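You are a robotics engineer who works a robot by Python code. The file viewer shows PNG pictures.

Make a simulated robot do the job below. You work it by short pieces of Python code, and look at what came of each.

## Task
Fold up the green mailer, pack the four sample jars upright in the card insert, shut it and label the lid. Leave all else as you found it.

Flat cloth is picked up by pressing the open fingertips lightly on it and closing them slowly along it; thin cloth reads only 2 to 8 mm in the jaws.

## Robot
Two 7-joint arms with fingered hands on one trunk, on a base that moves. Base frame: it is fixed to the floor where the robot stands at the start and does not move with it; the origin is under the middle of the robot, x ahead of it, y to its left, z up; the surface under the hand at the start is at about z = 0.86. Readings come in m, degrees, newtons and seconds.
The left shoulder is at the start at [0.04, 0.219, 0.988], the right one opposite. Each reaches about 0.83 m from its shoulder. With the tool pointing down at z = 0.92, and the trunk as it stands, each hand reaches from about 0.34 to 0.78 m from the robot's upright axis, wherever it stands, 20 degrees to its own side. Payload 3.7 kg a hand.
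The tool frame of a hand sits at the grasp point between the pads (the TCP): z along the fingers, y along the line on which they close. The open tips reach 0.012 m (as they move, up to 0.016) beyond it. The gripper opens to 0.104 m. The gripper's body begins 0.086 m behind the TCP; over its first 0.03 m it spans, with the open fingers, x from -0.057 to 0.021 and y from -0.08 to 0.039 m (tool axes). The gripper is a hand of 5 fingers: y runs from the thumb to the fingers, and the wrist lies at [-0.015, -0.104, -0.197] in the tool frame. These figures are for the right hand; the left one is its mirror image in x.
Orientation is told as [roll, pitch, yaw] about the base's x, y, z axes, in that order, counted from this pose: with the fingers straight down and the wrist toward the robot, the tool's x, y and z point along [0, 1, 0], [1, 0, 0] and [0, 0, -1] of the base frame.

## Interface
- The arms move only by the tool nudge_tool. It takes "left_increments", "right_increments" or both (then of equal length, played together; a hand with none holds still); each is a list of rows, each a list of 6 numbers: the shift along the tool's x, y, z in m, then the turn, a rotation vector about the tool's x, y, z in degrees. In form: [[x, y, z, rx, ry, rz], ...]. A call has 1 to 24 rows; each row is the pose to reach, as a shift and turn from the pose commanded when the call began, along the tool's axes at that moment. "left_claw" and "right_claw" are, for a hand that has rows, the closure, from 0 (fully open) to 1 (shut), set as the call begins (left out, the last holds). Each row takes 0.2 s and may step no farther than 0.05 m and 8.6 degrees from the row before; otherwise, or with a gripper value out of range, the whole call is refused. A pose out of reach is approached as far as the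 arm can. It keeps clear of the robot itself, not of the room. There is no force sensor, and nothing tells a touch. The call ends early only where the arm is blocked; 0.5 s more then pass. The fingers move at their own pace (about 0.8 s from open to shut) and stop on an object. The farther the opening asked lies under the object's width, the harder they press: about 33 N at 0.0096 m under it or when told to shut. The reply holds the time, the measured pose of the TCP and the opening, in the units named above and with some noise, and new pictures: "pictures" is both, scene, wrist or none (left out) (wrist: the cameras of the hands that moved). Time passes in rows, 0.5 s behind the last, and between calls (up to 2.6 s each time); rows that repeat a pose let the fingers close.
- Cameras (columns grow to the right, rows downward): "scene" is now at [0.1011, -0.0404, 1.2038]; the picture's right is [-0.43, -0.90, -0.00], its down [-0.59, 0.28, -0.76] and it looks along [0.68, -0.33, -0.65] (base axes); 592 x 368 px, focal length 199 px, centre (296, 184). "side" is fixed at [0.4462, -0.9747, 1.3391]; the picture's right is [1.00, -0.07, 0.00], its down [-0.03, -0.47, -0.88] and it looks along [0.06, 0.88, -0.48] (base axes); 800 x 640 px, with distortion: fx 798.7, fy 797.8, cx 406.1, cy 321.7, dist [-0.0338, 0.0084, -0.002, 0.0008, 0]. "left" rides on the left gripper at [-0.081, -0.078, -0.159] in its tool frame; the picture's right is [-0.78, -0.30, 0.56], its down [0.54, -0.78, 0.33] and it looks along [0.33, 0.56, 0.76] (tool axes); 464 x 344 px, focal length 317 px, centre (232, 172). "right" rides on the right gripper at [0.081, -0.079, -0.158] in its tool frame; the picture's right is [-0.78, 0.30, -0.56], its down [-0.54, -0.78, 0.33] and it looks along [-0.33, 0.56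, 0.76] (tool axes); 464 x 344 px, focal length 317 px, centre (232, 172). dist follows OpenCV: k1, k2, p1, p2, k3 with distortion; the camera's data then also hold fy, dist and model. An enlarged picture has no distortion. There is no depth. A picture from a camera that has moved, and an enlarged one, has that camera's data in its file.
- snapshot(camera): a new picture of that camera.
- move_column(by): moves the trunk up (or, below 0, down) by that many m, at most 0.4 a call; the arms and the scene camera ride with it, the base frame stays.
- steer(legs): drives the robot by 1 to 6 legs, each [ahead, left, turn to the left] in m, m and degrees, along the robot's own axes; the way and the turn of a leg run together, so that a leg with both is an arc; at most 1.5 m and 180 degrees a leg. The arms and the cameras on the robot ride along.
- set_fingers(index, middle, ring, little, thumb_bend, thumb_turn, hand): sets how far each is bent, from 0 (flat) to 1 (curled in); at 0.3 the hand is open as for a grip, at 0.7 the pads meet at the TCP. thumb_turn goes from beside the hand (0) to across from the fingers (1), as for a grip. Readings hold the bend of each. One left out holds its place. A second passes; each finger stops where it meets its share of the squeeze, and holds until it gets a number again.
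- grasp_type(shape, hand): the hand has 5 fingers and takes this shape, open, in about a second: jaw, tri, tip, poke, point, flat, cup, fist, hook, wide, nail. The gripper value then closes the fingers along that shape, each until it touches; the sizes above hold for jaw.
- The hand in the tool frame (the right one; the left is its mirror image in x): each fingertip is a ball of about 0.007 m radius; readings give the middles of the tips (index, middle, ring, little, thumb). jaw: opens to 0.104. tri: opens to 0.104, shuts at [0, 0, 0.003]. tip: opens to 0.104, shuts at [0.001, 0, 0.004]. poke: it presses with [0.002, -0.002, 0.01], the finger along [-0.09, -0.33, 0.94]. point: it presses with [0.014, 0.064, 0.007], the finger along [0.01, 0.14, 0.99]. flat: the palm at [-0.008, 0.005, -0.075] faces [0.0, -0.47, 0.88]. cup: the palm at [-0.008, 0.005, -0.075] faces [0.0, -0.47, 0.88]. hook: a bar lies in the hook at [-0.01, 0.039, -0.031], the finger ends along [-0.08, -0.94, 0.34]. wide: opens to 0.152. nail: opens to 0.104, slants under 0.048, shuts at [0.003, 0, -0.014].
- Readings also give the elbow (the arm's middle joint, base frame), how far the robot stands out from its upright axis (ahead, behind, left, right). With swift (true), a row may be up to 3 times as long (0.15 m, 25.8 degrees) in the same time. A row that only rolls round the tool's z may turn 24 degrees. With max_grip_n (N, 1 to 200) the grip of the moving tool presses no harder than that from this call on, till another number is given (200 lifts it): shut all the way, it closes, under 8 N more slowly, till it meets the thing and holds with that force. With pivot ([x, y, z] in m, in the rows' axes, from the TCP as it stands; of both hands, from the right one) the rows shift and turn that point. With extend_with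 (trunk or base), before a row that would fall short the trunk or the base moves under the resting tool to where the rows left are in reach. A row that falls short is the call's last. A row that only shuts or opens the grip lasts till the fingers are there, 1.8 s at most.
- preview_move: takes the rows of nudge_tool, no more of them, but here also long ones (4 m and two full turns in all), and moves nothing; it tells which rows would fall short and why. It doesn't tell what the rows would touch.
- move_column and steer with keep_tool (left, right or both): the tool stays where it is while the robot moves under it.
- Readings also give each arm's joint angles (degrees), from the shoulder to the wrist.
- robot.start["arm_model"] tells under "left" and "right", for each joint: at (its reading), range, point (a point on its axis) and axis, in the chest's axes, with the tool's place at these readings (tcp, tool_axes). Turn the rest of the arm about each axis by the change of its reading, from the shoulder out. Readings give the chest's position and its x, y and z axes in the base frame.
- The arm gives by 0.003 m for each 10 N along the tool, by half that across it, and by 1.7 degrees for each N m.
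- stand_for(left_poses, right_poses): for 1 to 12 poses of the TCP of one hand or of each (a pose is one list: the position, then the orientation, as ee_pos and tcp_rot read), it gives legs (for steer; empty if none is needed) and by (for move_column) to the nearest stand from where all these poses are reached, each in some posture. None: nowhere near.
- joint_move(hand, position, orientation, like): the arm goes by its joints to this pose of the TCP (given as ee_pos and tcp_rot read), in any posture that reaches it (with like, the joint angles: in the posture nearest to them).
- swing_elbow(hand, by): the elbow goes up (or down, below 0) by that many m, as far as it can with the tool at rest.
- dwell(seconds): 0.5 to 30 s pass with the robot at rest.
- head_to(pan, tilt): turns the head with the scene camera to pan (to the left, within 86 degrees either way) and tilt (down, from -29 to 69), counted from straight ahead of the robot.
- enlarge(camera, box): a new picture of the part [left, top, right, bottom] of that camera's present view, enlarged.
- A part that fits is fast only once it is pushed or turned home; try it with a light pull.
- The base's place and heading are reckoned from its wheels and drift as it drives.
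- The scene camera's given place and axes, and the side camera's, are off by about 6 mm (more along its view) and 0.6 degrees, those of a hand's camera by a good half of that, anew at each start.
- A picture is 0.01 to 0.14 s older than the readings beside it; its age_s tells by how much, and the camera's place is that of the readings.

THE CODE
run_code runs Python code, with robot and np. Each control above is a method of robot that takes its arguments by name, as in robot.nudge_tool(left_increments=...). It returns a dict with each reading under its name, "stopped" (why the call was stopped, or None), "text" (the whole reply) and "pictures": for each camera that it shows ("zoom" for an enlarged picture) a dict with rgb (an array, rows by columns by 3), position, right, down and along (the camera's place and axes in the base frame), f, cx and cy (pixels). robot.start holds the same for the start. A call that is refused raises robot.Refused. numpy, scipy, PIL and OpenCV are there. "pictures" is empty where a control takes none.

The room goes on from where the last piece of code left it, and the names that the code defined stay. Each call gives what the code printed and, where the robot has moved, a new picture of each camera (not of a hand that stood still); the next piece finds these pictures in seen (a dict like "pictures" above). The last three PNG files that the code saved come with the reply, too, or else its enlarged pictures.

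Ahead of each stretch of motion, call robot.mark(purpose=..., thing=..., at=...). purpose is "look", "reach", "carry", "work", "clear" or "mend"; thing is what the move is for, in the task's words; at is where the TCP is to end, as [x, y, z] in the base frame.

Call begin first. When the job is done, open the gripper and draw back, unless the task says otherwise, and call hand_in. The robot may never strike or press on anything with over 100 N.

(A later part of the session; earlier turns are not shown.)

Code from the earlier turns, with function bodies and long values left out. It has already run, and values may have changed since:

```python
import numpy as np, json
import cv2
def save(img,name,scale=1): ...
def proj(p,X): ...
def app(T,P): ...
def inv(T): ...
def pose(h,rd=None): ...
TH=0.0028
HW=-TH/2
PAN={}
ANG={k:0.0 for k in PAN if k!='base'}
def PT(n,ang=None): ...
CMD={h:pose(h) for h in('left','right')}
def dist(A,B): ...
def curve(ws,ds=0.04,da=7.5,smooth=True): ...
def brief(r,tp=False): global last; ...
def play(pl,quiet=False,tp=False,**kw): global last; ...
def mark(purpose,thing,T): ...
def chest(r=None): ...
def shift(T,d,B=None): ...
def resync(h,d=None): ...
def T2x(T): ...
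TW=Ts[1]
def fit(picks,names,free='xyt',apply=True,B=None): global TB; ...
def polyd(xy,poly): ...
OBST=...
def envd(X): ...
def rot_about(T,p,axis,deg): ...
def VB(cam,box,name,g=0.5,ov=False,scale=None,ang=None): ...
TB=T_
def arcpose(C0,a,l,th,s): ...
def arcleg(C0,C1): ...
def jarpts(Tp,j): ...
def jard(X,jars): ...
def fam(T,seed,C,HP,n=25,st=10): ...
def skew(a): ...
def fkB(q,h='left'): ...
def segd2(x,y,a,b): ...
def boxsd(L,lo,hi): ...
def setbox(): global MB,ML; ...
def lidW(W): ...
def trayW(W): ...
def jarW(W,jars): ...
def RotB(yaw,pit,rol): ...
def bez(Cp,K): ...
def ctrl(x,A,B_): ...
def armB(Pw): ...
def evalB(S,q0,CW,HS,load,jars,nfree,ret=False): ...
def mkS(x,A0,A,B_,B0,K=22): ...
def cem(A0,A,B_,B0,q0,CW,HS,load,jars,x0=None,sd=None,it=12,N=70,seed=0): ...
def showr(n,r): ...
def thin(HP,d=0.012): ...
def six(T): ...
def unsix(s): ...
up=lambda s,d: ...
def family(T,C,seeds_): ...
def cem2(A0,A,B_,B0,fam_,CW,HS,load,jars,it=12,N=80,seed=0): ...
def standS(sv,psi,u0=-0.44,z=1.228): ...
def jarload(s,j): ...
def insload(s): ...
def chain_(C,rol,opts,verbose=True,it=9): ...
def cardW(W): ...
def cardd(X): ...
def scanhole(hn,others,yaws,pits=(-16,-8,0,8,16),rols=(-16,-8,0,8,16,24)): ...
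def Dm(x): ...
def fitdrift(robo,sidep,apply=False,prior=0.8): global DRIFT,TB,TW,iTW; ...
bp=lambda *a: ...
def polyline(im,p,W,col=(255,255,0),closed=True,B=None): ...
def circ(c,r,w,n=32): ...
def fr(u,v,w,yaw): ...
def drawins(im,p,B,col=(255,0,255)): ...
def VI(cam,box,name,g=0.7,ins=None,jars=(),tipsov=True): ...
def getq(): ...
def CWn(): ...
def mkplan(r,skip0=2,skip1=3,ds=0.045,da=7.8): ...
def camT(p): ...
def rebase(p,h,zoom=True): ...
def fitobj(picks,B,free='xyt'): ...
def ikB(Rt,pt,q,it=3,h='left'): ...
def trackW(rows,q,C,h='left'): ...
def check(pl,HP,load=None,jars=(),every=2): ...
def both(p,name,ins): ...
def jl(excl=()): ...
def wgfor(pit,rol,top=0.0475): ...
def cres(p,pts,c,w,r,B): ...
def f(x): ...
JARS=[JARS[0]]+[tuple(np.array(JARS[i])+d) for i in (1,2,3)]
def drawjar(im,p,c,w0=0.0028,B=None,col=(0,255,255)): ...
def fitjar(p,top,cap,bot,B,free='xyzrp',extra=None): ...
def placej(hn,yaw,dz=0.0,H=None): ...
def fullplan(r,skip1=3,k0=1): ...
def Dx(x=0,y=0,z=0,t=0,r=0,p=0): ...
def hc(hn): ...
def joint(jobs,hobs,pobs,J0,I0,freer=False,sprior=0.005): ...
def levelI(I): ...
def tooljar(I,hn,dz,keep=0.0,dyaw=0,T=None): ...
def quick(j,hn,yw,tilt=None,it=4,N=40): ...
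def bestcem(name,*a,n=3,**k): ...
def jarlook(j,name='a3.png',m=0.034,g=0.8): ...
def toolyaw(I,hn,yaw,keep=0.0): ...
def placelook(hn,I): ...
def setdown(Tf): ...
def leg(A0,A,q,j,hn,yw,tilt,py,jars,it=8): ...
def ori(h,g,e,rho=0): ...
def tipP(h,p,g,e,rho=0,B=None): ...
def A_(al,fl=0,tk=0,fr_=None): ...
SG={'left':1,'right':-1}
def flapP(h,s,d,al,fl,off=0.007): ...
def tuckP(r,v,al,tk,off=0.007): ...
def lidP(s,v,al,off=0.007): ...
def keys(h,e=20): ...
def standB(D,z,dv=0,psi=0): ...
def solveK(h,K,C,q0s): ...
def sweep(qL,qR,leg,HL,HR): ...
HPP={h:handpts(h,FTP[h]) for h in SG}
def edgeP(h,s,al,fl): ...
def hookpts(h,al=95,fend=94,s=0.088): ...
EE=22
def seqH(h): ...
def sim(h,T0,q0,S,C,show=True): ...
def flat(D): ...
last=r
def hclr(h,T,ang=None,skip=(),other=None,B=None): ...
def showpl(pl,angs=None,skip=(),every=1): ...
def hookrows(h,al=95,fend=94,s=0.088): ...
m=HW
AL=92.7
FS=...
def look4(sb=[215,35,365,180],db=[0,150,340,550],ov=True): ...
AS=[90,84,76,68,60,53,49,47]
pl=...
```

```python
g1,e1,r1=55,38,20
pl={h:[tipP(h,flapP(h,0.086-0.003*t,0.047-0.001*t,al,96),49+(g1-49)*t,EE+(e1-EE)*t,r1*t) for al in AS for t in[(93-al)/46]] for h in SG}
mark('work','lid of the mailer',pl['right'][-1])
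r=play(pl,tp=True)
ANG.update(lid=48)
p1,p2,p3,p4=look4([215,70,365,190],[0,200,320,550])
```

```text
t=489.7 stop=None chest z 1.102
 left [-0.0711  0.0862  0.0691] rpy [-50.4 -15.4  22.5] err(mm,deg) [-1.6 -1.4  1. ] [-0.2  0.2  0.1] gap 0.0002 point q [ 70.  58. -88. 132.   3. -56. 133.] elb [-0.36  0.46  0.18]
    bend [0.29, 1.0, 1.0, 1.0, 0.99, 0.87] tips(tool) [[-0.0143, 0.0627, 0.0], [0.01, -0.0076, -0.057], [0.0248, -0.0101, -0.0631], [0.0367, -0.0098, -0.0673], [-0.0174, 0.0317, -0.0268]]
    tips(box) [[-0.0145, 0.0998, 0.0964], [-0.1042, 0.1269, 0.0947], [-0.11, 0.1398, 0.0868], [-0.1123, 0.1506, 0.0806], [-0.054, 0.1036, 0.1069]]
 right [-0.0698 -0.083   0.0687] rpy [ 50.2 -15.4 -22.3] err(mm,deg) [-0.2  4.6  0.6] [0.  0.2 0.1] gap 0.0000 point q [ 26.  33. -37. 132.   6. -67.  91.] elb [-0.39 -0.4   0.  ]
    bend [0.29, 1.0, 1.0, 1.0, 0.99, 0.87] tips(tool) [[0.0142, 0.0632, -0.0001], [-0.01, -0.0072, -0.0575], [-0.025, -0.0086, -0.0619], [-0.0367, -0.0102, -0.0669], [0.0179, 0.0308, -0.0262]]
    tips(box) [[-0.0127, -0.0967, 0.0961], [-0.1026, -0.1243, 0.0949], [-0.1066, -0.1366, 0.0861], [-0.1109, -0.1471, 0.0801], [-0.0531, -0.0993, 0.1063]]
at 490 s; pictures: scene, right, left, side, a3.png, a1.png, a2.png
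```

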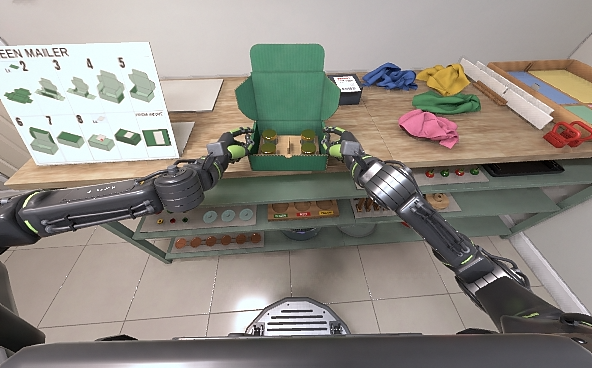

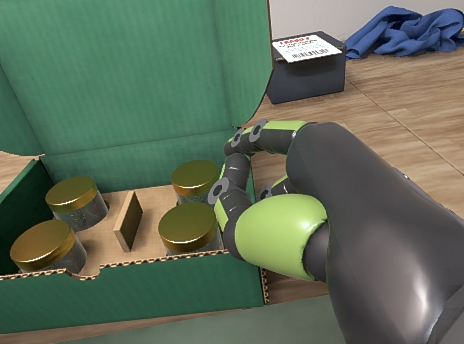

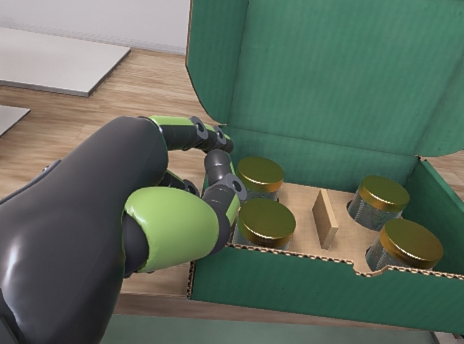

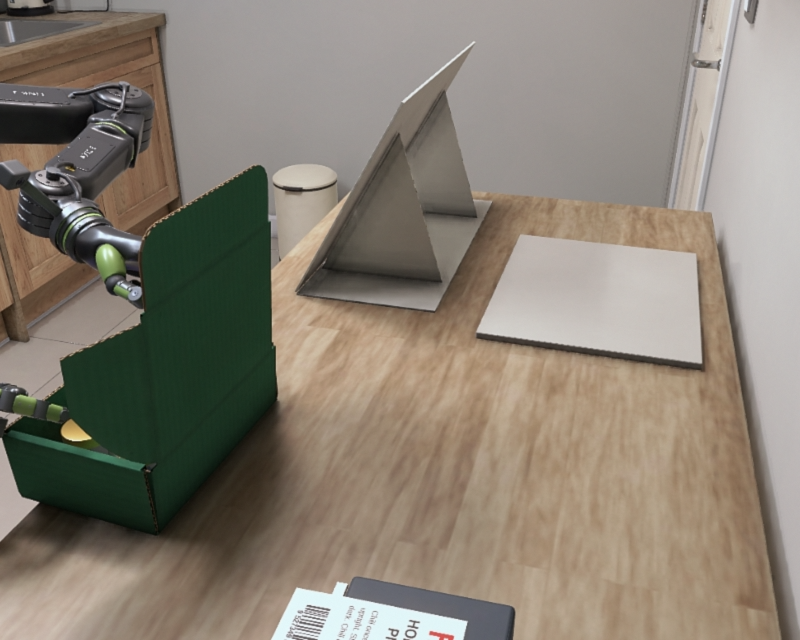

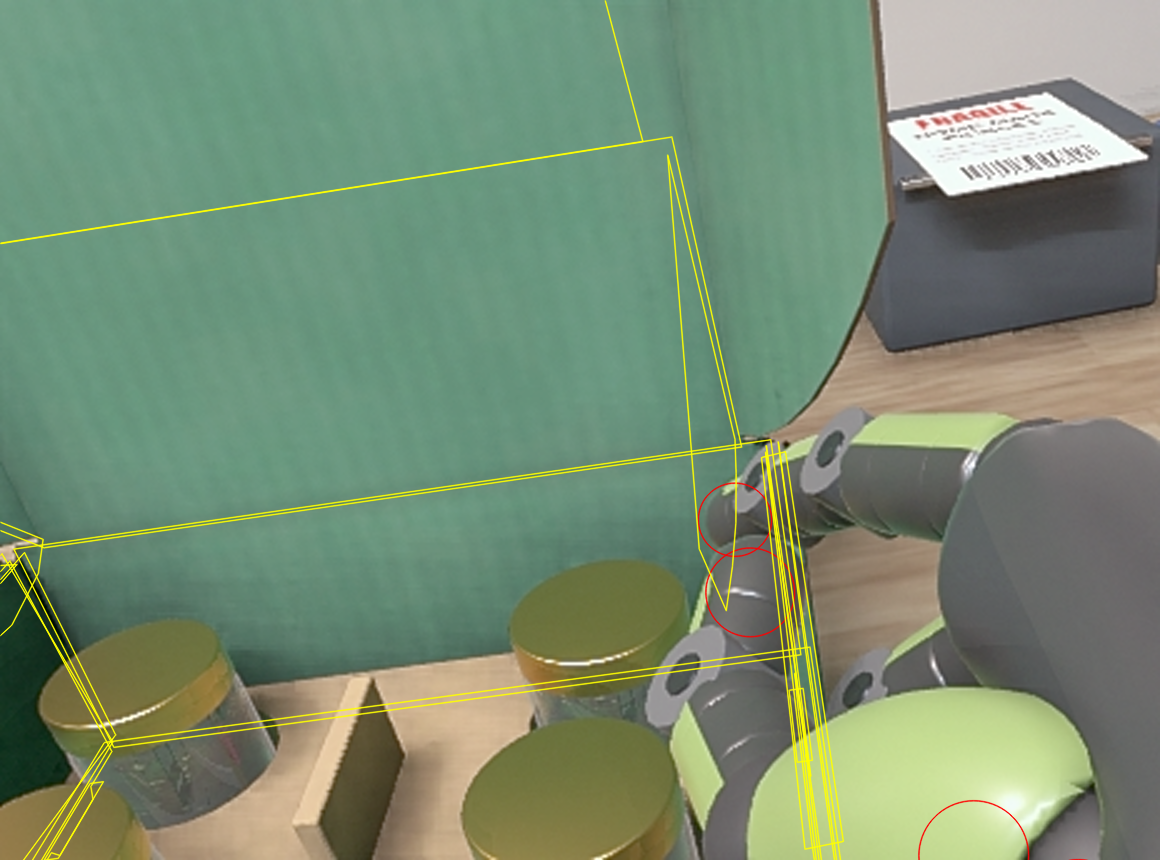

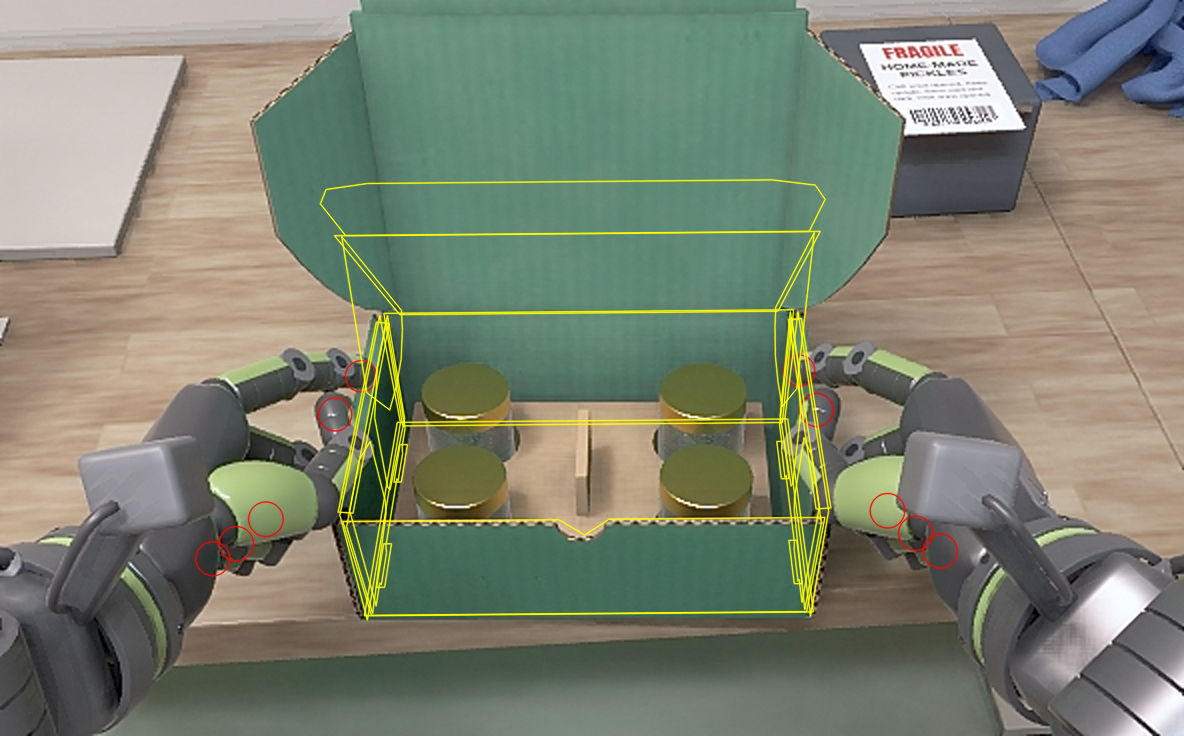

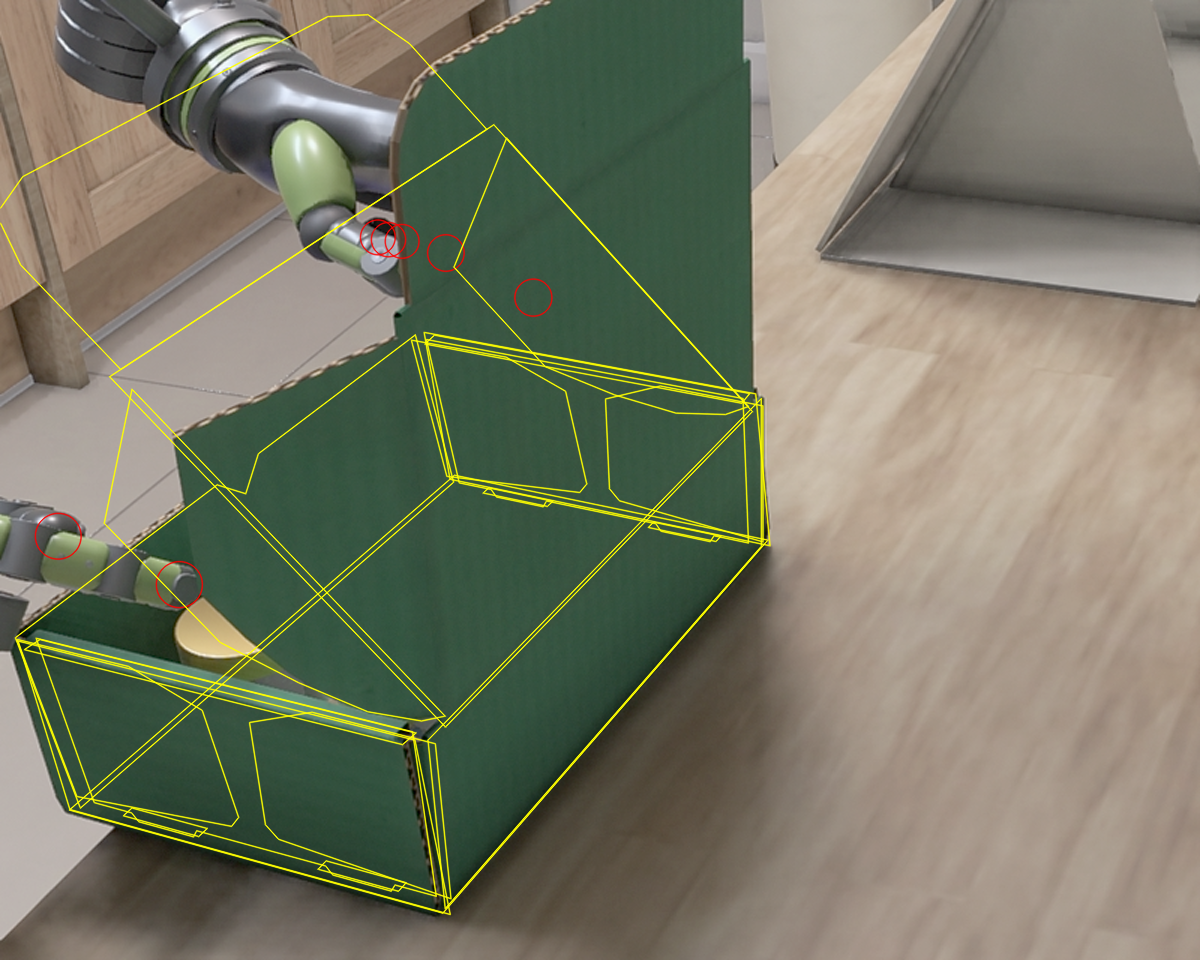

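```python
ANG.update(lid=1.5,lfL=42,lfR=42)
picks=[(p1,340,524,'fw',-0.1397,0.1051,m),(p1,828,520,'fw',-0.1397,-0.1051,m),(p1,351,13,'lid',0.2796,0.0985,m),(p1,808,10,'lid',0.2796,-0.0985,m),(p1,251,124,'lfL',0.2523,0.1561,m),(p1,907,120,'lfR',0.2523,-0.1561,m),(p1,276,241,'lfL',0.2022,0.1561,m),(p1,888,235,'lfR',0.2022,-0.1561,m),
(p2,174,438,'lfR',0.2523,-0.1561,m),(p2,397,316,'lid',0.2796,-0.0985,m),(p2,748,61,'lid',0.2796,0.0985,m),(p2,439,912,'bw',0.0717,-0.1051,-0.0028),(p2,767,541,'bw',0.0717,0.1051,-0.0028),(p2,13,637,'fw',-0.1397,-0.1051,m),(p4,892,222,'lfR',0.2022,-0.1561,m)]
T,a=fit(picks,['lid','lfL','lfR'],'xyt',False)
Pp,R_,N_=HPP['right']
for n in dict.fromkeys(N_): print(n,np.round(Pp[N_==n][[0,-1]],4).tolist())
def drawhand(im,p,h,T):
    Pp,R_,N_=HPP[h]
    for n in('thumb1','thumb2','thumb3','index1','index2','index3','middle1','middle2','ring1','little1'):
        for X,r_ in zip(app(T,Pp[N_==n][[0,-1]]),R_[N_==n][[0,-1]]):
            uv=proj(p,X)[0]*p['scale'];d=(X-p['position'])@p['along'];cv2.circle(im,tuple(np.round(uv).astype(int)),int(r_/d*p['f']*p['scale']),(255,0,0) if 'thumb' in n else(0,0,255),1,cv2.LINE_AA)
for cam,box,nm in(('scene',[310,115,370,165],'a1.png'),('right',[170,90,340,300],'a2.png'),('left',[0,0,464,344],'a3.png')):
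    p=VB(cam,box,nm,0.6);im=np.ascontiguousarray(cv2.resize(p['rgb'],None,fx=p['scale'],fy=p['scale'],interpolation=cv2.INTER_CUBIC));h='left' if cam=='left' else 'right';drawhand(im,p,h,pose(h));save(im,nm)
```

```text
base {'x': np.float64(-0.0006), 'y': np.float64(-0.0001), 't': np.float64(-0.1309)} in TW [-0.0912 -0.0386 -4.8734] {'lid': 0.8, 'lfL': 45.7, 'lfR': 47.3} res mm [ 0.7  0.1 -1.5  0.4 -0.8  1.5  0.3  1.2  0.   0.  -1.1  0.1  0.5 -1.8 -0.7 -0.6 -0.   0.4 -0.4  0.9  0.1 -0.4  3.3 -0.4 -0.3  2.6 -1.1 -0.3  0.7 -0.5]
index1 [[0.008, 0.028, -0.08], [0.0113, 0.0495, -0.0405]]
index2 [[0.0113, 0.0495, -0.0405], [0.0132, 0.0583, -0.0171]]
index3 [[0.0132, 0.0583, -0.0171], [0.0145, 0.063, 0.0003]]
palm [[0.008, 0.02, -0.084], [-0.0298, -0.04, -0.115]]
middle1 [[-0.011, 0.031, -0.078], [-0.0105, 0.02, -0.0333]]
middle2 [[-0.0105, 0.02, -0.0333], [-0.0102, -0.0041, -0.04]]
middle3 [[-0.0102, -0.0041, -0.04], [-0.01, -0.0073, -0.0577]]
ring1 [[-0.03, 0.027, -0.079], [-0.0274, 0.0149, -0.0367]]
ring2 [[-0.0274, 0.0149, -0.0367], [-0.0259, -0.0078, -0.0446]]
ring3 [[-0.0259, -0.0078, -0.0446], [-0.0249, -0.0094, -0.0615]]
little1 [[-0.047, 0.021, -0.079], [-0.042, 0.0134, -0.0448]]
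little2 [[-0.042, 0.0134, -0.0448], [-0.0391, -0.0068, -0.0503]]
little3 [[-0.0391, -0.0068, -0.0503], [-0.0368, -0.0096, -0.0661]]
thumb1 [[0.003, -0.03, -0.092], [0.0097, -0.0144, -0.0509]]
thumb2 [[0.0097, -0.0144, -0.0509], [0.0144, 0.0095, -0.0311]]
thumb3 [[0.0144, 0.0095, -0.0311], [0.0178, 0.0312, -0.0274]]
flange [[-0.015, -0.058, -0.138], [-0.015, -0.075, -0.16]]
wrist [[-0.015, -0.104, -0.197], [-0.015, -0.1, -0.192]]
cam [[0.085, -0.085, -0.172], [0.0, -0.075, -0.16]]
at 490 s; pictures: a1.png, a2.png, a3.png
```

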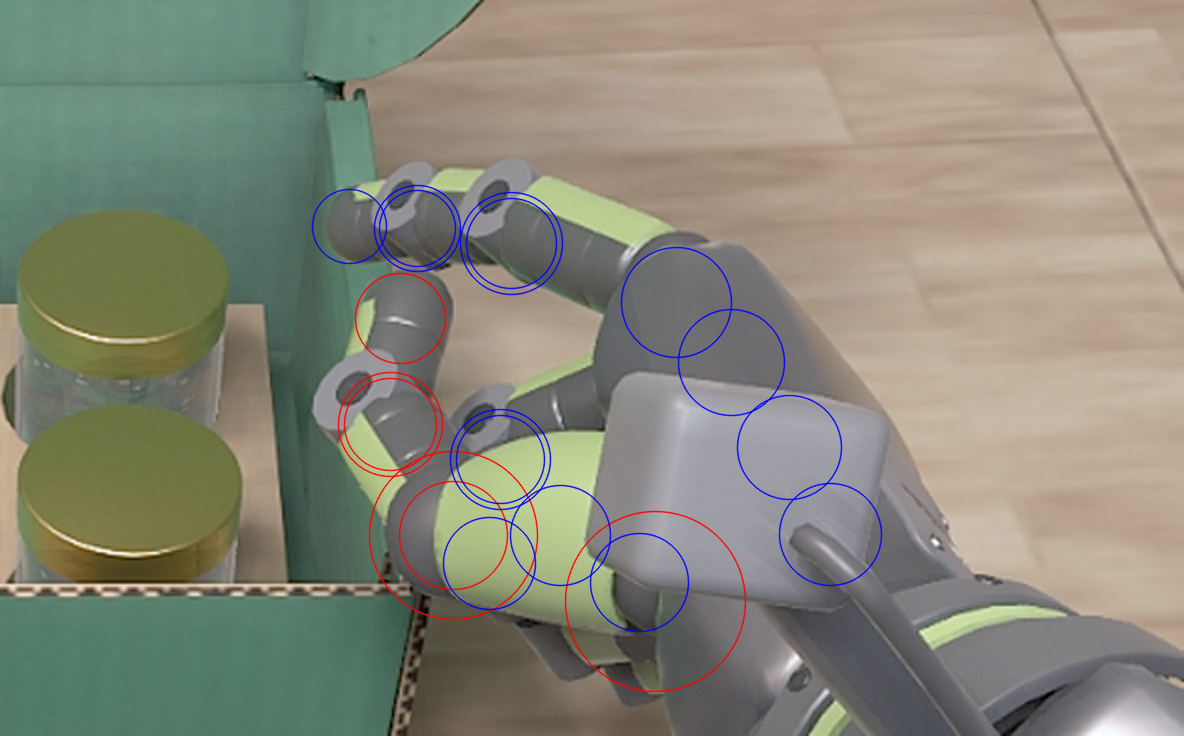

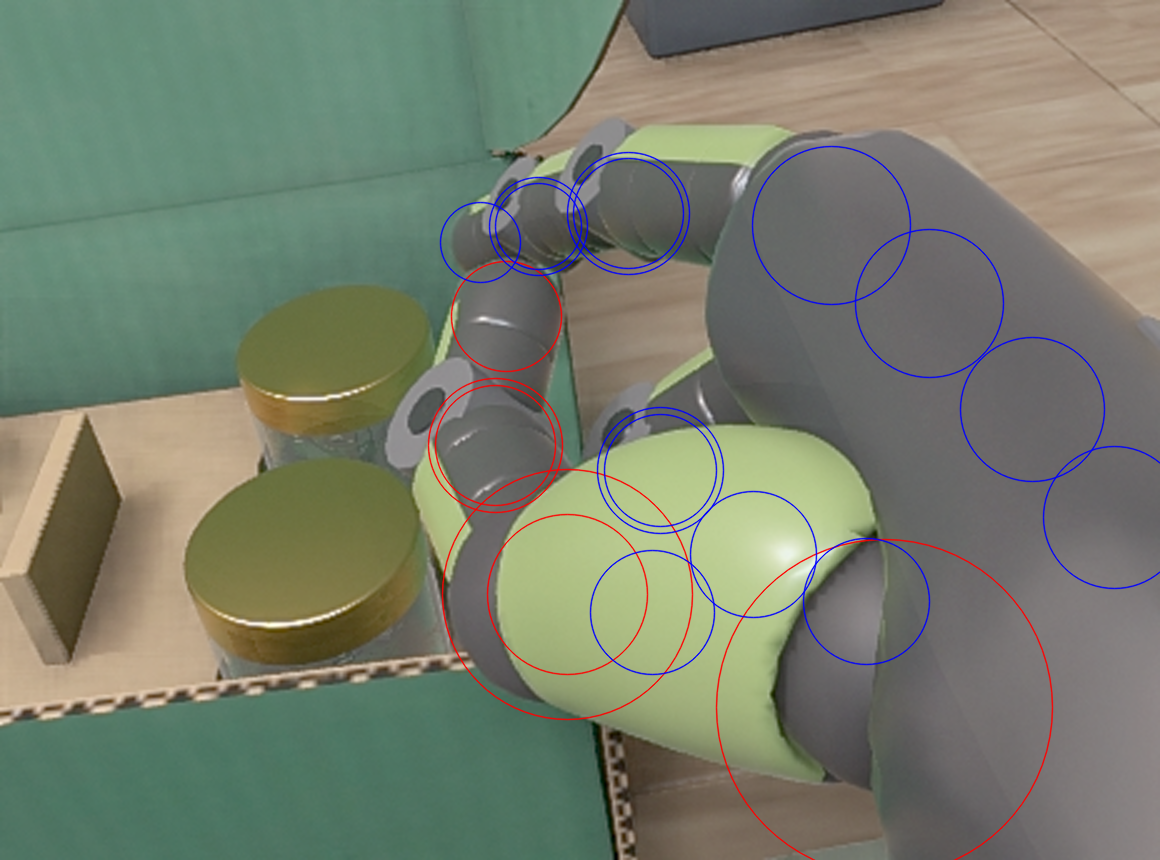

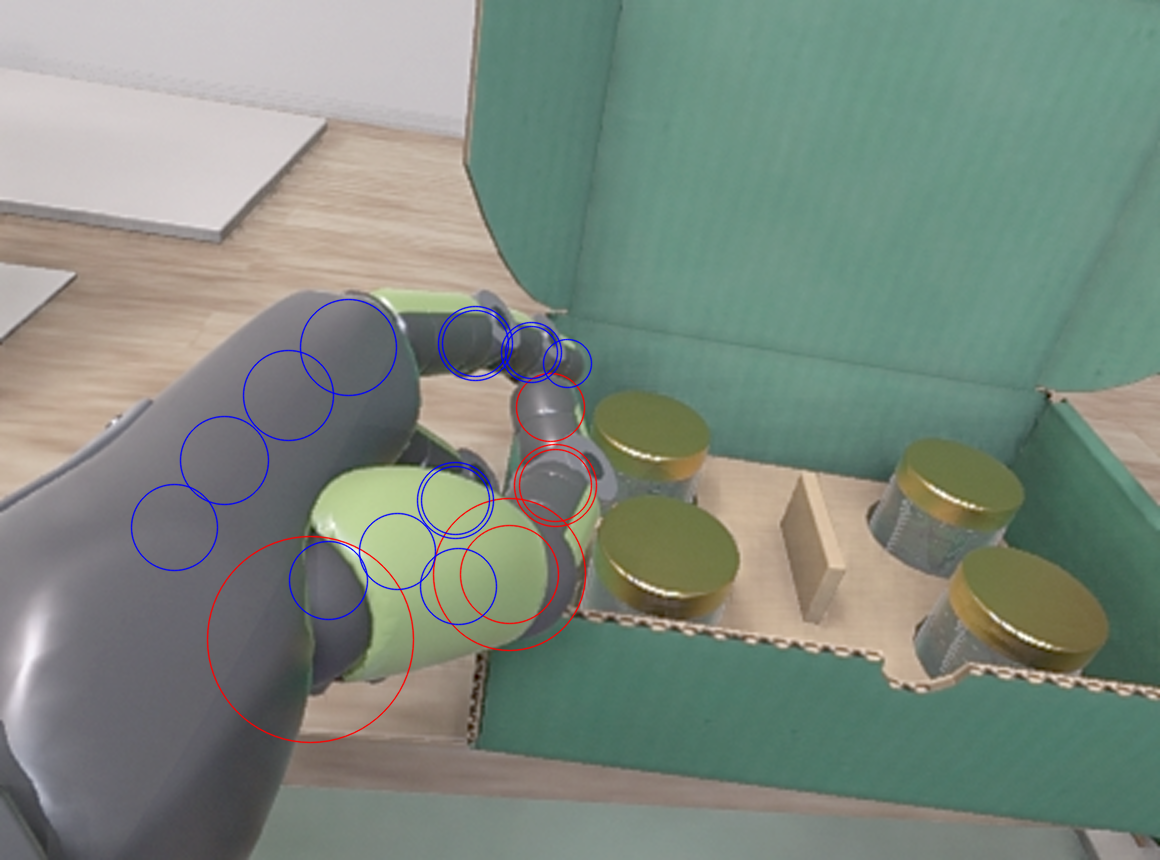

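```python
import inspect
a=robot.snapshot(camera='scene')['pictures']['scene'];b=robot.snapshot(camera='side')['pictures']['side']
save(cv2.resize(a['rgb'],None,fx=2,fy=2,interpolation=cv2.INTER_CUBIC),'s1.png');save(b['rgb'],'s2.png')
p1=VB('scene',[215,35,365,180],'a1.png',0.7,True)
brief(last)
```

```text
t=489.7 stop=None chest z 1.102
 left [-0.0711  0.0862  0.0691] rpy [-50.4 -15.4  22.5] err(mm,deg) [-1.6 -1.4  1. ] [-0.2  0.2  0.1] gap 0.0002 point q [ 70.  58. -88. 132.   3. -56. 133.] elb [-0.36  0.46  0.18]
 right [-0.0698 -0.083   0.0687] rpy [ 50.2 -15.4 -22.3] err(mm,deg) [-0.2  4.6  0.6] [0.  0.2 0.1] gap 0.0000 point q [ 26.  33. -37. 132.   6. -67.  91.] elb [-0.39 -0.4   0.  ]
at 490 s; pictures: s1.png, s2.png, a1.png
```

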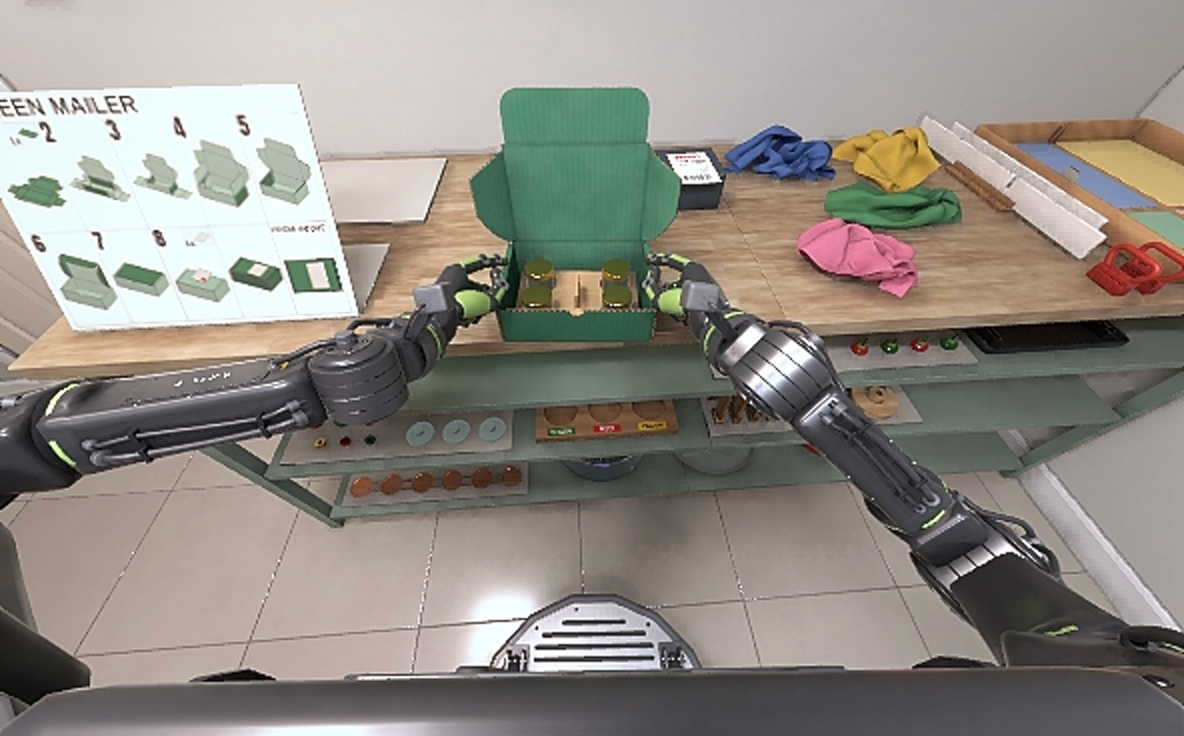

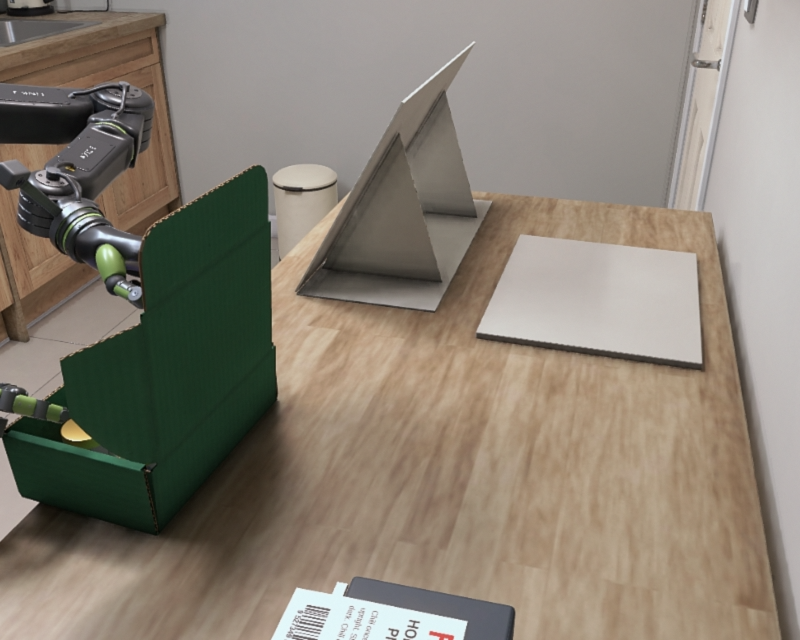

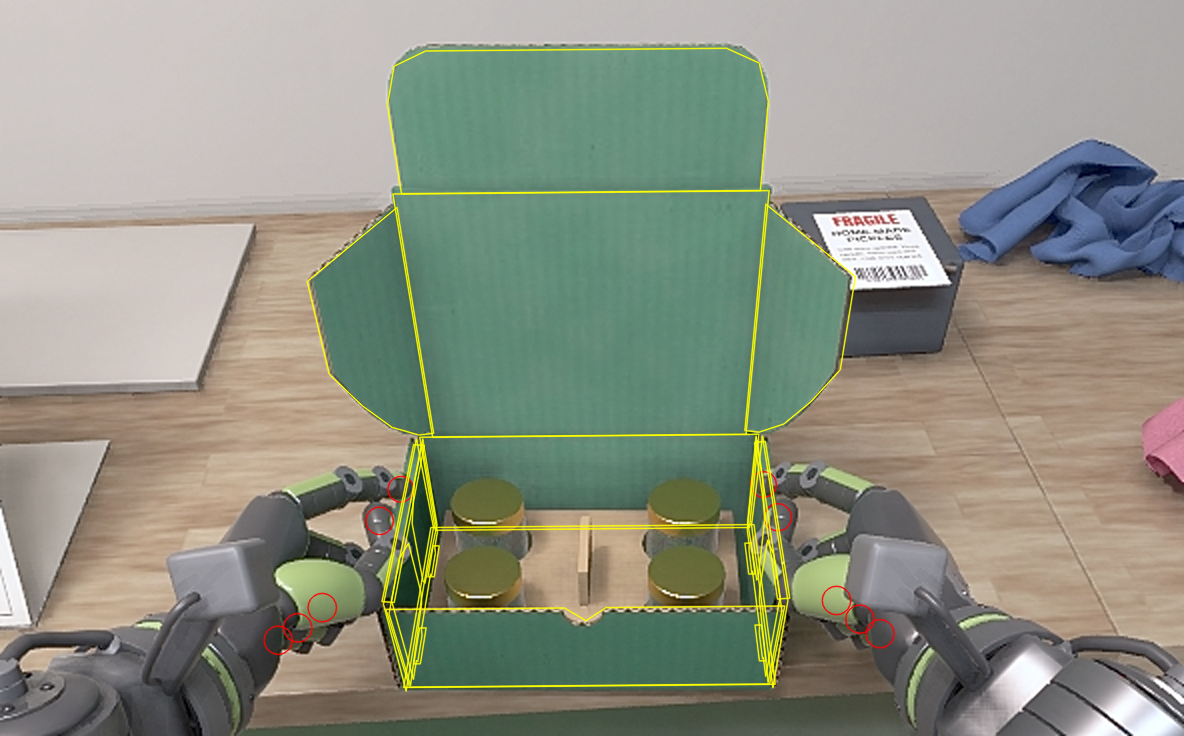

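```python
ANG.update(lid=0.8,lfL=45.7,lfR=47.3)
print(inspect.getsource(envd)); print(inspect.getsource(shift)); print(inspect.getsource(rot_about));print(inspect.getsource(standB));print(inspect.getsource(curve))
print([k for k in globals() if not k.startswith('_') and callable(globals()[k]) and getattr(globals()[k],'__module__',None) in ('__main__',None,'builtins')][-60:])
print(SG,HW,TH,T2x(inv(TW)@TB))
```

```text
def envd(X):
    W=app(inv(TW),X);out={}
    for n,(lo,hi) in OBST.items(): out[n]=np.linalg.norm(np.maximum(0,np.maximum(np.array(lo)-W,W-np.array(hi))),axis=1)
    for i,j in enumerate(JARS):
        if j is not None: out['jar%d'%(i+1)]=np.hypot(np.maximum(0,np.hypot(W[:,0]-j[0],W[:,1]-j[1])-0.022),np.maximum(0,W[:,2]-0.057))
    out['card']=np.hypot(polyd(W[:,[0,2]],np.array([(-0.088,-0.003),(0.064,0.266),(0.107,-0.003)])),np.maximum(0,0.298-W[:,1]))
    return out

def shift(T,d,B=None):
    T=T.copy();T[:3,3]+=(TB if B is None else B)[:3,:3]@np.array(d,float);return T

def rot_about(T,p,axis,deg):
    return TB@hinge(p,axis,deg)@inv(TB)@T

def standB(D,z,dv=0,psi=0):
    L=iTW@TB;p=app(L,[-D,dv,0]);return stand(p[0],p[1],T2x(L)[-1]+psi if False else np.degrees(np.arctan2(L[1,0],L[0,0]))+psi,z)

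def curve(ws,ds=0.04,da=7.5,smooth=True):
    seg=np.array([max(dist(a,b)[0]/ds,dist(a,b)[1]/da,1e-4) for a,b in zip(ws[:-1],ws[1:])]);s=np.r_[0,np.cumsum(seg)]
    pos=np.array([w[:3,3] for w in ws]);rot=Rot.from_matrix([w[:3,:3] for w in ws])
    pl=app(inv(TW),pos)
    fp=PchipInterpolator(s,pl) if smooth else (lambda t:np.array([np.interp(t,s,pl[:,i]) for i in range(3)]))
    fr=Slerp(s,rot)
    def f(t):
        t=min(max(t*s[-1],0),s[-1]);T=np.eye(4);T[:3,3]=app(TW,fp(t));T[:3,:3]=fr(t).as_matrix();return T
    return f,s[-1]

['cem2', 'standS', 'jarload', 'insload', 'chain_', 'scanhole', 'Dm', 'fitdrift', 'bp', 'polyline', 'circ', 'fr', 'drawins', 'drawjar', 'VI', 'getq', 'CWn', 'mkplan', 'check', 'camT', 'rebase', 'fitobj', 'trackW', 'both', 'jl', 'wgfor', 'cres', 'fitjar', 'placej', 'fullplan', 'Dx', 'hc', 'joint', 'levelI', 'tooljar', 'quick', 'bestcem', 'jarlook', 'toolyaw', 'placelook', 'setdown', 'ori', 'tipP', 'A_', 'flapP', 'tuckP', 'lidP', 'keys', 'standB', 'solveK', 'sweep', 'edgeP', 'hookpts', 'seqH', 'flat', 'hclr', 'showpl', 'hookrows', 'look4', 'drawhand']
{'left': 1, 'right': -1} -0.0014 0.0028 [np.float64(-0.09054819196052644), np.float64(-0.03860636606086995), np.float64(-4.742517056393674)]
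at 490 s; pictures: none, as the robot has not moved
```

```python
print(JARS,OBST)
JB=[(0.0335,0.059),(0.0335,-0.059),(-0.0305,0.059),(-0.0305,-0.059)]
def hcl(h,T,ang=None,B=None,skip=(),other=None):
    B=TB if B is None else B
    Pp,R_,N_=HPP[h];X=app(T,Pp);keep=~np.isin(N_,list(skip));out={}
    for n in('lid','lfL','lfR','tuck','bw','fw','swL','swR','stL','stR'):
        L=app(inv(B@PT(n,ang)),X);d=np.hypot(polyd(L[:,:2],PAN[n]['poly']),np.maximum(0,abs(L[:,2]-HW)-TH/2))-R_;d=np.where(keep,d,9);out[n]=(d.min(),N_[d.argmin()])
    L=app(inv(B),X)
    d=np.min([np.hypot(np.maximum(0,np.hypot(L[:,0]-a,L[:,1]-b)-0.022),np.maximum(0,L[:,2]-0.0505)) for a,b in JB],0)-R_;out['jar']=(d.min(),N_[d.argmin()])
    d=L[:,2]+0.003-R_;out['table']=(d.min(),N_[d.argmin()])
    for n,d in envd(X).items():
        if n.startswith('jar'): continue
        d=d-R_;out[n]=(d.min(),N_[d.argmin()])
    if other is not None:
        P2,R2,_=HPP[other[0]];d=(np.linalg.norm(X[:,None]-app(other[1],P2)[None],axis=2)-R2).min(1)-R_;out['HAND']=(d.min(),N_[d.argmin()])
    return out
def fmt(out,k=3): return ' '.join('%s:%s%+.0f'%(n,out[n][1],1e3*out[n][0]) for n in sorted(out,key=lambda n:out[n][0])[:k])
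C=chest();qL=np.array(last['left_joint angles']);qR=np.array(last['right_joint angles'])
PUSH=0.065;TB2=shift(TB,[PUSH,0,0])
print(lidP(0.012,0,94.2,-0.0098),lidP(0.11,0.04,94.2,-0.0098))
for g,e,rho in[(25,35,20),(25,35,50),(30,38,30),(20,35,40),(35,35,40),(35,30,20),(30,30,60)]:
    p=lidP(0.012,0,94.2,-0.0098)
    T1=tipP('left',p,g,e,rho);T2=tipP('left',p,g,e,rho,TB2)
    o=sim('left',CMD['left'],qL,[('a',T1),('b',T2)],C,False)
    print(g,e,rho,fmt(hcl('left',T1,skip=['index3'])),[(np.round(x[1]).astype(int).tolist(),round(x[2]),round(x[4])) for x in o])
```

```text
[None, None, None, None] {'disp': ([0.165, -0.345, -0.01], [0.285, -0.215, 0.072]), 'label': ([0.134, -0.317, 0.069], [0.252, -0.238, 0.074]), 'tray': ([0.17, 0.247, -0.01], [0.44, 0.53, 0.005]), 'table': ([-0.15, -1.5, -0.05], [0.47, 0.9, -0.003]), 'wall': ([0.47, -2, -1], [0.6, 2, 2])}
[0.0702 0.     0.0791] [0.0773 0.04   0.1768]
25 35 20 fw:palm-2 jar:palm+6 lid:index2+15 [([66, 11, -85, 96, -6, -95, 142], 14, 63), ([69, 8, -83, 81, -4, -83, 141], 23, 83)]
25 35 50 fw:palm-15 jar:little3-7 lid:index2+15 [([67, 23, -94, 102, -21, -79, 129], 15, 61), ([69, 19, -92, 87, -19, -67, 131], 39, 67)]
30 38 30 fw:palm-5 jar:little1-0 lid:index2+15 [([69, 19, -89, 102, -6, -86, 135], 14, 62), ([71, 16, -87, 88, -4, -74, 134], 32, 74)]
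20 35 40 fw:palm-15 jar:palm-3 lid:index2+16 [([66, 15, -91, 98, -16, -91, 133], 14, 63), ([69, 12, -89, 83, -13, -79, 134], 27, 79)]
35 35 40 fw:palm-15 jar:little3-7 lid:index2+14 [([67, 27, -91, 105, -17, -72, 132], 15, 60), ([69, 23, -90, 90, -14, -60, 134], 38, 60)]
35 30 20 fw:palm-14 jar:palm-9 lid:index2+15 [([64, 19, -85, 102, -12, -82, 143], 15, 61), ([67, 16, -83, 87, -9, -71, 143], 29, 71)]
30 30 60 fw:palm-15 jar:palm-15 stL:palm+9 [([63, 30, -94, 100, -36, -63, 131], 15, 58), ([66, 25, -93, 85, -36, -53, 136], 36, 53)]
at 490 s; pictures: none, as the robot has not moved
```

```python
res=[]
for s in (0.012,0.018):
  p=lidP(s,0,94.2,-0.0098)
  for g in (15,25,35,45):
    for e in (40,46,52):
      for rho in (0,20,40,60):
        T1=tipP('left',p,g,e,rho);T2=tipP('left',p,g,e,rho,TB2)
        c=hcl('left',T1,skip=['index3','index2']);m=min(v[0] for v in c.values())
        if m<0.008: continue
        o=sim('left',CMD['left'],qL,[('a',T1),('b',T2)],C,False)
        res.append((min(x[2] for x in o),s,g,e,rho,fmt(c),np.round(o[0][1]).astype(int).tolist(),np.round(dist(CMD['left'],T1),3)))
for r in sorted(res,key=lambda r:r[-1][1])[:25]: print(r)
```

```text
(np.float64(14.792473912096568), 0.018, 45, 46, 20, 'jar:little1+12 fw:palm+28 lid:index1+31', [76, 25, -87, 107, 14, -77, 129], array([ 0.137, 12.8  ]))
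(np.float64(14.780985968101675), 0.012, 45, 52, 20, 'jar:little1+14 lid:index1+30 fw:palm+35', [79, 24, -88, 105, 21, -79, 125], array([ 0.135, 17.19 ]))
(np.float64(14.742449122566228), 0.018, 45, 52, 20, 'jar:little1+19 lid:index1+30 stL:palm+41', [80, 24, -88, 105, 22, -79, 125], array([ 0.134, 17.19 ]))
(np.float64(14.381126509252198), 0.018, 35, 40, 20, 'jar:little1+10 fw:palm+13 lid:index1+35', [71, 19, -86, 103, 3, -87, 137], array([ 0.15 , 20.099]))
(np.float64(15.082462700649984), 0.018, 45, 52, 40, 'jar:little2+14 stL:palm+25 swL:palm+28', [80, 33, -93, 109, 13, -62, 114], array([ 0.121, 20.235]))
(np.float64(14.788143193203211), 0.018, 35, 52, 40, 'jar:little2+14 fw:palm+31 lid:index1+32', [79, 26, -92, 107, 11, -76, 119], array([ 0.129, 20.565]))
(np.float64(14.357372290978077), 0.012, 35, 46, 20, 'jar:little1+12 fw:palm+20 lid:index1+34', [75, 18, -87, 102, 11, -88, 134], array([ 0.147, 21.526]))
(np.float64(14.321500525930446), 0.018, 35, 46, 20, 'jar:little1+16 fw:palm+25 lid:index1+34', [75, 18, -86, 102, 12, -89, 133], array([ 0.147, 21.526]))
(np.float64(14.338588629775899), 0.018, 25, 46, 40, 'jar:little2+9 fw:palm+15 lid:index1+36', [74, 19, -91, 103, 2, -88, 126], array([ 0.141, 23.522]))
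(np.float64(14.314704707758978), 0.012, 35, 52, 20, 'jar:little1+17 lid:index1+32 fw:palm+32', [78, 17, -87, 101, 19, -90, 130], array([ 0.145, 24.372]))
(np.float64(14.28042914485377), 0.018, 35, 52, 20, 'jar:little1+23 lid:index1+32 fw:palm+38', [79, 17, -87, 101, 20, -90, 130], array([ 0.145, 24.372]))
(np.float64(14.635431676389942), 0.012, 25, 52, 40, 'jar:little2+11 fw:palm+24 lid:index1+34', [77, 18, -91, 103, 10, -89, 123], array([ 0.138, 25.187]))
(np.float64(14.594995891252353), 0.018, 25, 52, 40, 'jar:little2+17 fw:palm+30 lid:index1+34', [78, 18, -91, 103, 11, -89, 123], array([ 0.138, 25.187]))
(np.float64(14.41603628031038), 0.012, 45, 40, 0, 'jar:little1+16 fw:palm+23 lid:index1+32', [73, 19, -81, 103, 17, -86, 142], array([ 0.153, 27.479]))
(np.float64(14.381164336876878), 0.018, 45, 40, 0, 'jar:little1+21 fw:palm+28 lid:index1+32', [74, 19, -80, 103, 18, -86, 142], array([ 0.154, 27.479]))
(np.float64(14.382315448042021), 0.012, 45, 46, 0, 'jar:little1+23 lid:index1+31 fw:palm+33', [77, 17, -82, 100, 24, -88, 139], array([ 0.152, 28.818]))
(np.float64(14.348805308023827), 0.018, 45, 46, 0, 'jar:little1+27 lid:index1+31 fw:palm+38', [78, 17, -82, 100, 25, -89, 139], array([ 0.153, 28.818]))
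(np.float64(14.303272584395643), 0.018, 25, 40, 20, 'fw:palm+13 jar:little1+19 lid:thumb3+36', [71, 11, -85, 96, 2, -97, 140], array([ 0.16 , 30.065]))
(np.float64(14.285895720235658), 0.012, 25, 46, 20, 'fw:palm+19 jar:little1+21 lid:index1+35', [75, 10, -86, 95, 10, -98, 138], array([ 0.157, 31.025]))
(np.float64(14.250004344127461), 0.018, 25, 46, 20, 'fw:palm+24 jar:little1+25 lid:index1+35', [75, 10, -86, 95, 11, -98, 138], array([ 0.157, 31.025]))
(np.float64(14.5406301942416), 0.018, 25, 52, 60, 'jar:ring2+13 fw:palm+26 stL:palm+33', [79, 28, -96, 108, 4, -73, 111], array([ 0.124, 31.055]))
(np.float64(14.362230536650657), 0.012, 45, 52, 0, 'jar:little1+28 lid:index1+29 fw:little2+42', [81, 15, -83, 97, 31, -91, 136], array([ 0.151, 31.25 ]))
(np.float64(14.330084988975585), 0.018, 45, 52, 0, 'lid:index1+29 jar:little1+33 fw:little2+45', [81, 15, -83, 97, 31, -91, 135], array([ 0.152, 31.25 ]))
(np.float64(14.264311615251074), 0.012, 15, 46, 40, 'fw:palm+9 jar:little1+12 lid:index1+36', [73, 11, -91, 96, 2, -98, 129], array([ 0.151, 31.311]))
(np.float64(14.227066242462172), 0.018, 15, 46, 40, 'fw:palm+15 jar:little1+16 lid:index1+36', [74, 11, -91, 96, 2, -98, 129], array([ 0.15 , 31.311]))
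at 490 s; pictures: none, as the robot has not moved
```

```python
Tp1=tipP('left',lidP(0.009,0,94.2,-0.0098),42,48,15);Tp2=shift(Tp1,[PUSH,0,0])
print(fmt(hcl('left',Tp1,skip=['index3','index2'])))
o=sim('left',CMD['left'],qL,[('a',Tp1),('b',Tp2)],C);qP=o[-1][1]
res=[]
for s in (0.095,0.105):
  p=lidP(s,0.005,93,-0.0098)
  for g in (25,35,45):
    for e in (0,8,16):
      for rho in (0,20,45,70):
        T=tipP('left',p,g,e,rho,TB2)
        c=hcl('left',T,A_(93,46,108),TB2,skip=['index3']);c.pop('lid');m=min(v[0] for v in c.values())
        if m<0.002: continue
        o=sim('left',Tp2,qP,[('a',T)],C,False)
        res.append((round(o[0][2]),s,g,e,rho,fmt(c),np.round(o[0][1]).astype(int).tolist(),np.round(dist(Tp2,T),3)))
for r in sorted(res,key=lambda r:r[-1][1])[:25]: print(r)
```

```text
jar:little1+10 fw:palm+25 lid:index1+31
l a [ 76  21 -86 104  17 -84 132] mg 14 e 0 elb [-0.29  0.28  0.17]
l b [ 78  17 -85  88  19 -73 127] mg 34 e 0 elb [-0.29  0.26  0.17]
(22, 0.095, 35, 16, 20, 'tuck:index1+13 fw:palm+38 jar:palm+48', [67, 16, -79, 89, -19, -69, 150], array([ 0.075, 32.534]))
(22, 0.105, 35, 16, 20, 'tuck:index1+3 fw:palm+48 jar:palm+58', [69, 17, -79, 90, -18, -70, 150], array([ 0.085, 32.534]))
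(23, 0.095, 45, 16, 20, 'tuck:index1+13 fw:palm+38 stL:palm+48', [66, 23, -77, 93, -18, -56, 149], array([ 0.073, 32.76 ]))
(24, 0.105, 45, 16, 20, 'tuck:index1+3 fw:palm+48 stL:palm+55', [67, 23, -77, 94, -16, -56, 148], array([ 0.083, 32.76 ]))
(23, 0.095, 45, 16, 0, 'tuck:index1+7 fw:palm+58 jar:palm+60', [67, 19, -70, 94, -1, -67, 149], array([ 0.093, 34.692]))
(21, 0.095, 25, 16, 20, 'tuck:index1+13 fw:palm+38 jar:palm+49', [69, 9, -81, 82, -20, -80, 151], array([ 0.078, 35.191]))
(21, 0.105, 25, 16, 20, 'tuck:index1+3 fw:palm+48 jar:palm+59', [70, 9, -81, 83, -19, -81, 151], array([ 0.088, 35.191]))
(20, 0.095, 35, 16, 0, 'tuck:index1+8 fw:palm+57 jar:palm+62', [67, 11, -70, 88, -7, -78, 152], array([ 0.095, 37.462]))
(24, 0.095, 25, 16, 45, 'fw:flange+7 tuck:index1+18 jar:palm+34', [71, 16, -92, 83, -32, -72, 148], array([ 0.062, 40.371]))
(25, 0.105, 25, 16, 45, 'tuck:index1+8 fw:flange+15 jar:palm+44', [72, 16, -92, 84, -31, -72, 147], array([ 0.071, 40.371]))
(17, 0.095, 35, 8, 20, 'tuck:index1+20 fw:palm+21 jar:palm+34', [60, 14, -73, 85, -33, -65, 155], array([ 0.076, 40.465]))
(17, 0.105, 35, 8, 20, 'tuck:index1+10 fw:palm+31 jar:palm+44', [61, 14, -73, 86, -32, -65, 155], array([ 0.085, 40.465]))
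(18, 0.095, 45, 8, 20, 'tuck:index1+21 fw:palm+21 jar:palm+34', [57, 20, -69, 89, -32, -51, 154], array([ 0.073, 40.583]))
(18, 0.105, 45, 8, 20, 'tuck:index1+11 fw:flange+30 jar:palm+44', [59, 20, -69, 90, -30, -51, 154], array([ 0.083, 40.583]))
(23, 0.095, 35, 16, 45, 'fw:flange+5 tuck:index1+19 jar:palm+30', [67, 23, -87, 86, -38, -57, 149], array([ 0.061, 41.496]))
(23, 0.105, 35, 16, 45, 'tuck:index1+9 fw:flange+14 jar:palm+40', [69, 23, -87, 87, -37, -57, 149], array([ 0.07 , 41.496]))
(19, 0.095, 45, 8, 0, 'tuck:thumb3+12 fw:palm+46 jar:palm+47', [60, 17, -64, 93, -13, -61, 153], array([ 0.093, 42.205]))
(19, 0.105, 45, 8, 0, 'tuck:thumb3+3 fw:palm+56 jar:palm+57', [61, 17, -65, 94, -11, -62, 153], array([ 0.103, 42.205]))
(17, 0.095, 25, 16, 0, 'tuck:index1+8 fw:palm+57 jar:little2+67', [68, 2, -69, 79, -12, -86, 155], array([ 0.099, 42.393]))
(16, 0.095, 25, 8, 20, 'tuck:index1+20 fw:palm+21 jar:palm+37', [62, 7, -76, 78, -34, -76, 156], array([ 0.079, 42.656]))
(16, 0.105, 25, 8, 20, 'tuck:index1+10 fw:flange+30 jar:palm+46', [63, 7, -76, 79, -32, -77, 156], array([ 0.088, 42.656]))
(16, 0.095, 35, 8, 0, 'tuck:thumb3+13 fw:palm+46 jar:palm+50', [60, 9, -65, 88, -19, -72, 156], array([ 0.096, 44.308]))
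(17, 0.105, 35, 8, 0, 'tuck:thumb3+3 fw:palm+55 jar:palm+60', [61, 9, -65, 88, -18, -73, 155], array([ 0.105, 44.308]))
(21, 0.105, 45, 16, 45, 'tuck:index1+9 fw:flange+11 stL:flange+20', [63, 27, -78, 87, -43, -40, 151], array([ 0.071, 44.784]))
(14, 0.095, 25, 8, 0, 'tuck:thumb2+13 fw:palm+46 jar:palm+57', [61, 1, -65, 79, -25, -81, 158], array([ 0.099, 48.332]))
at 490 s; pictures: none, as the robot has not moved
```

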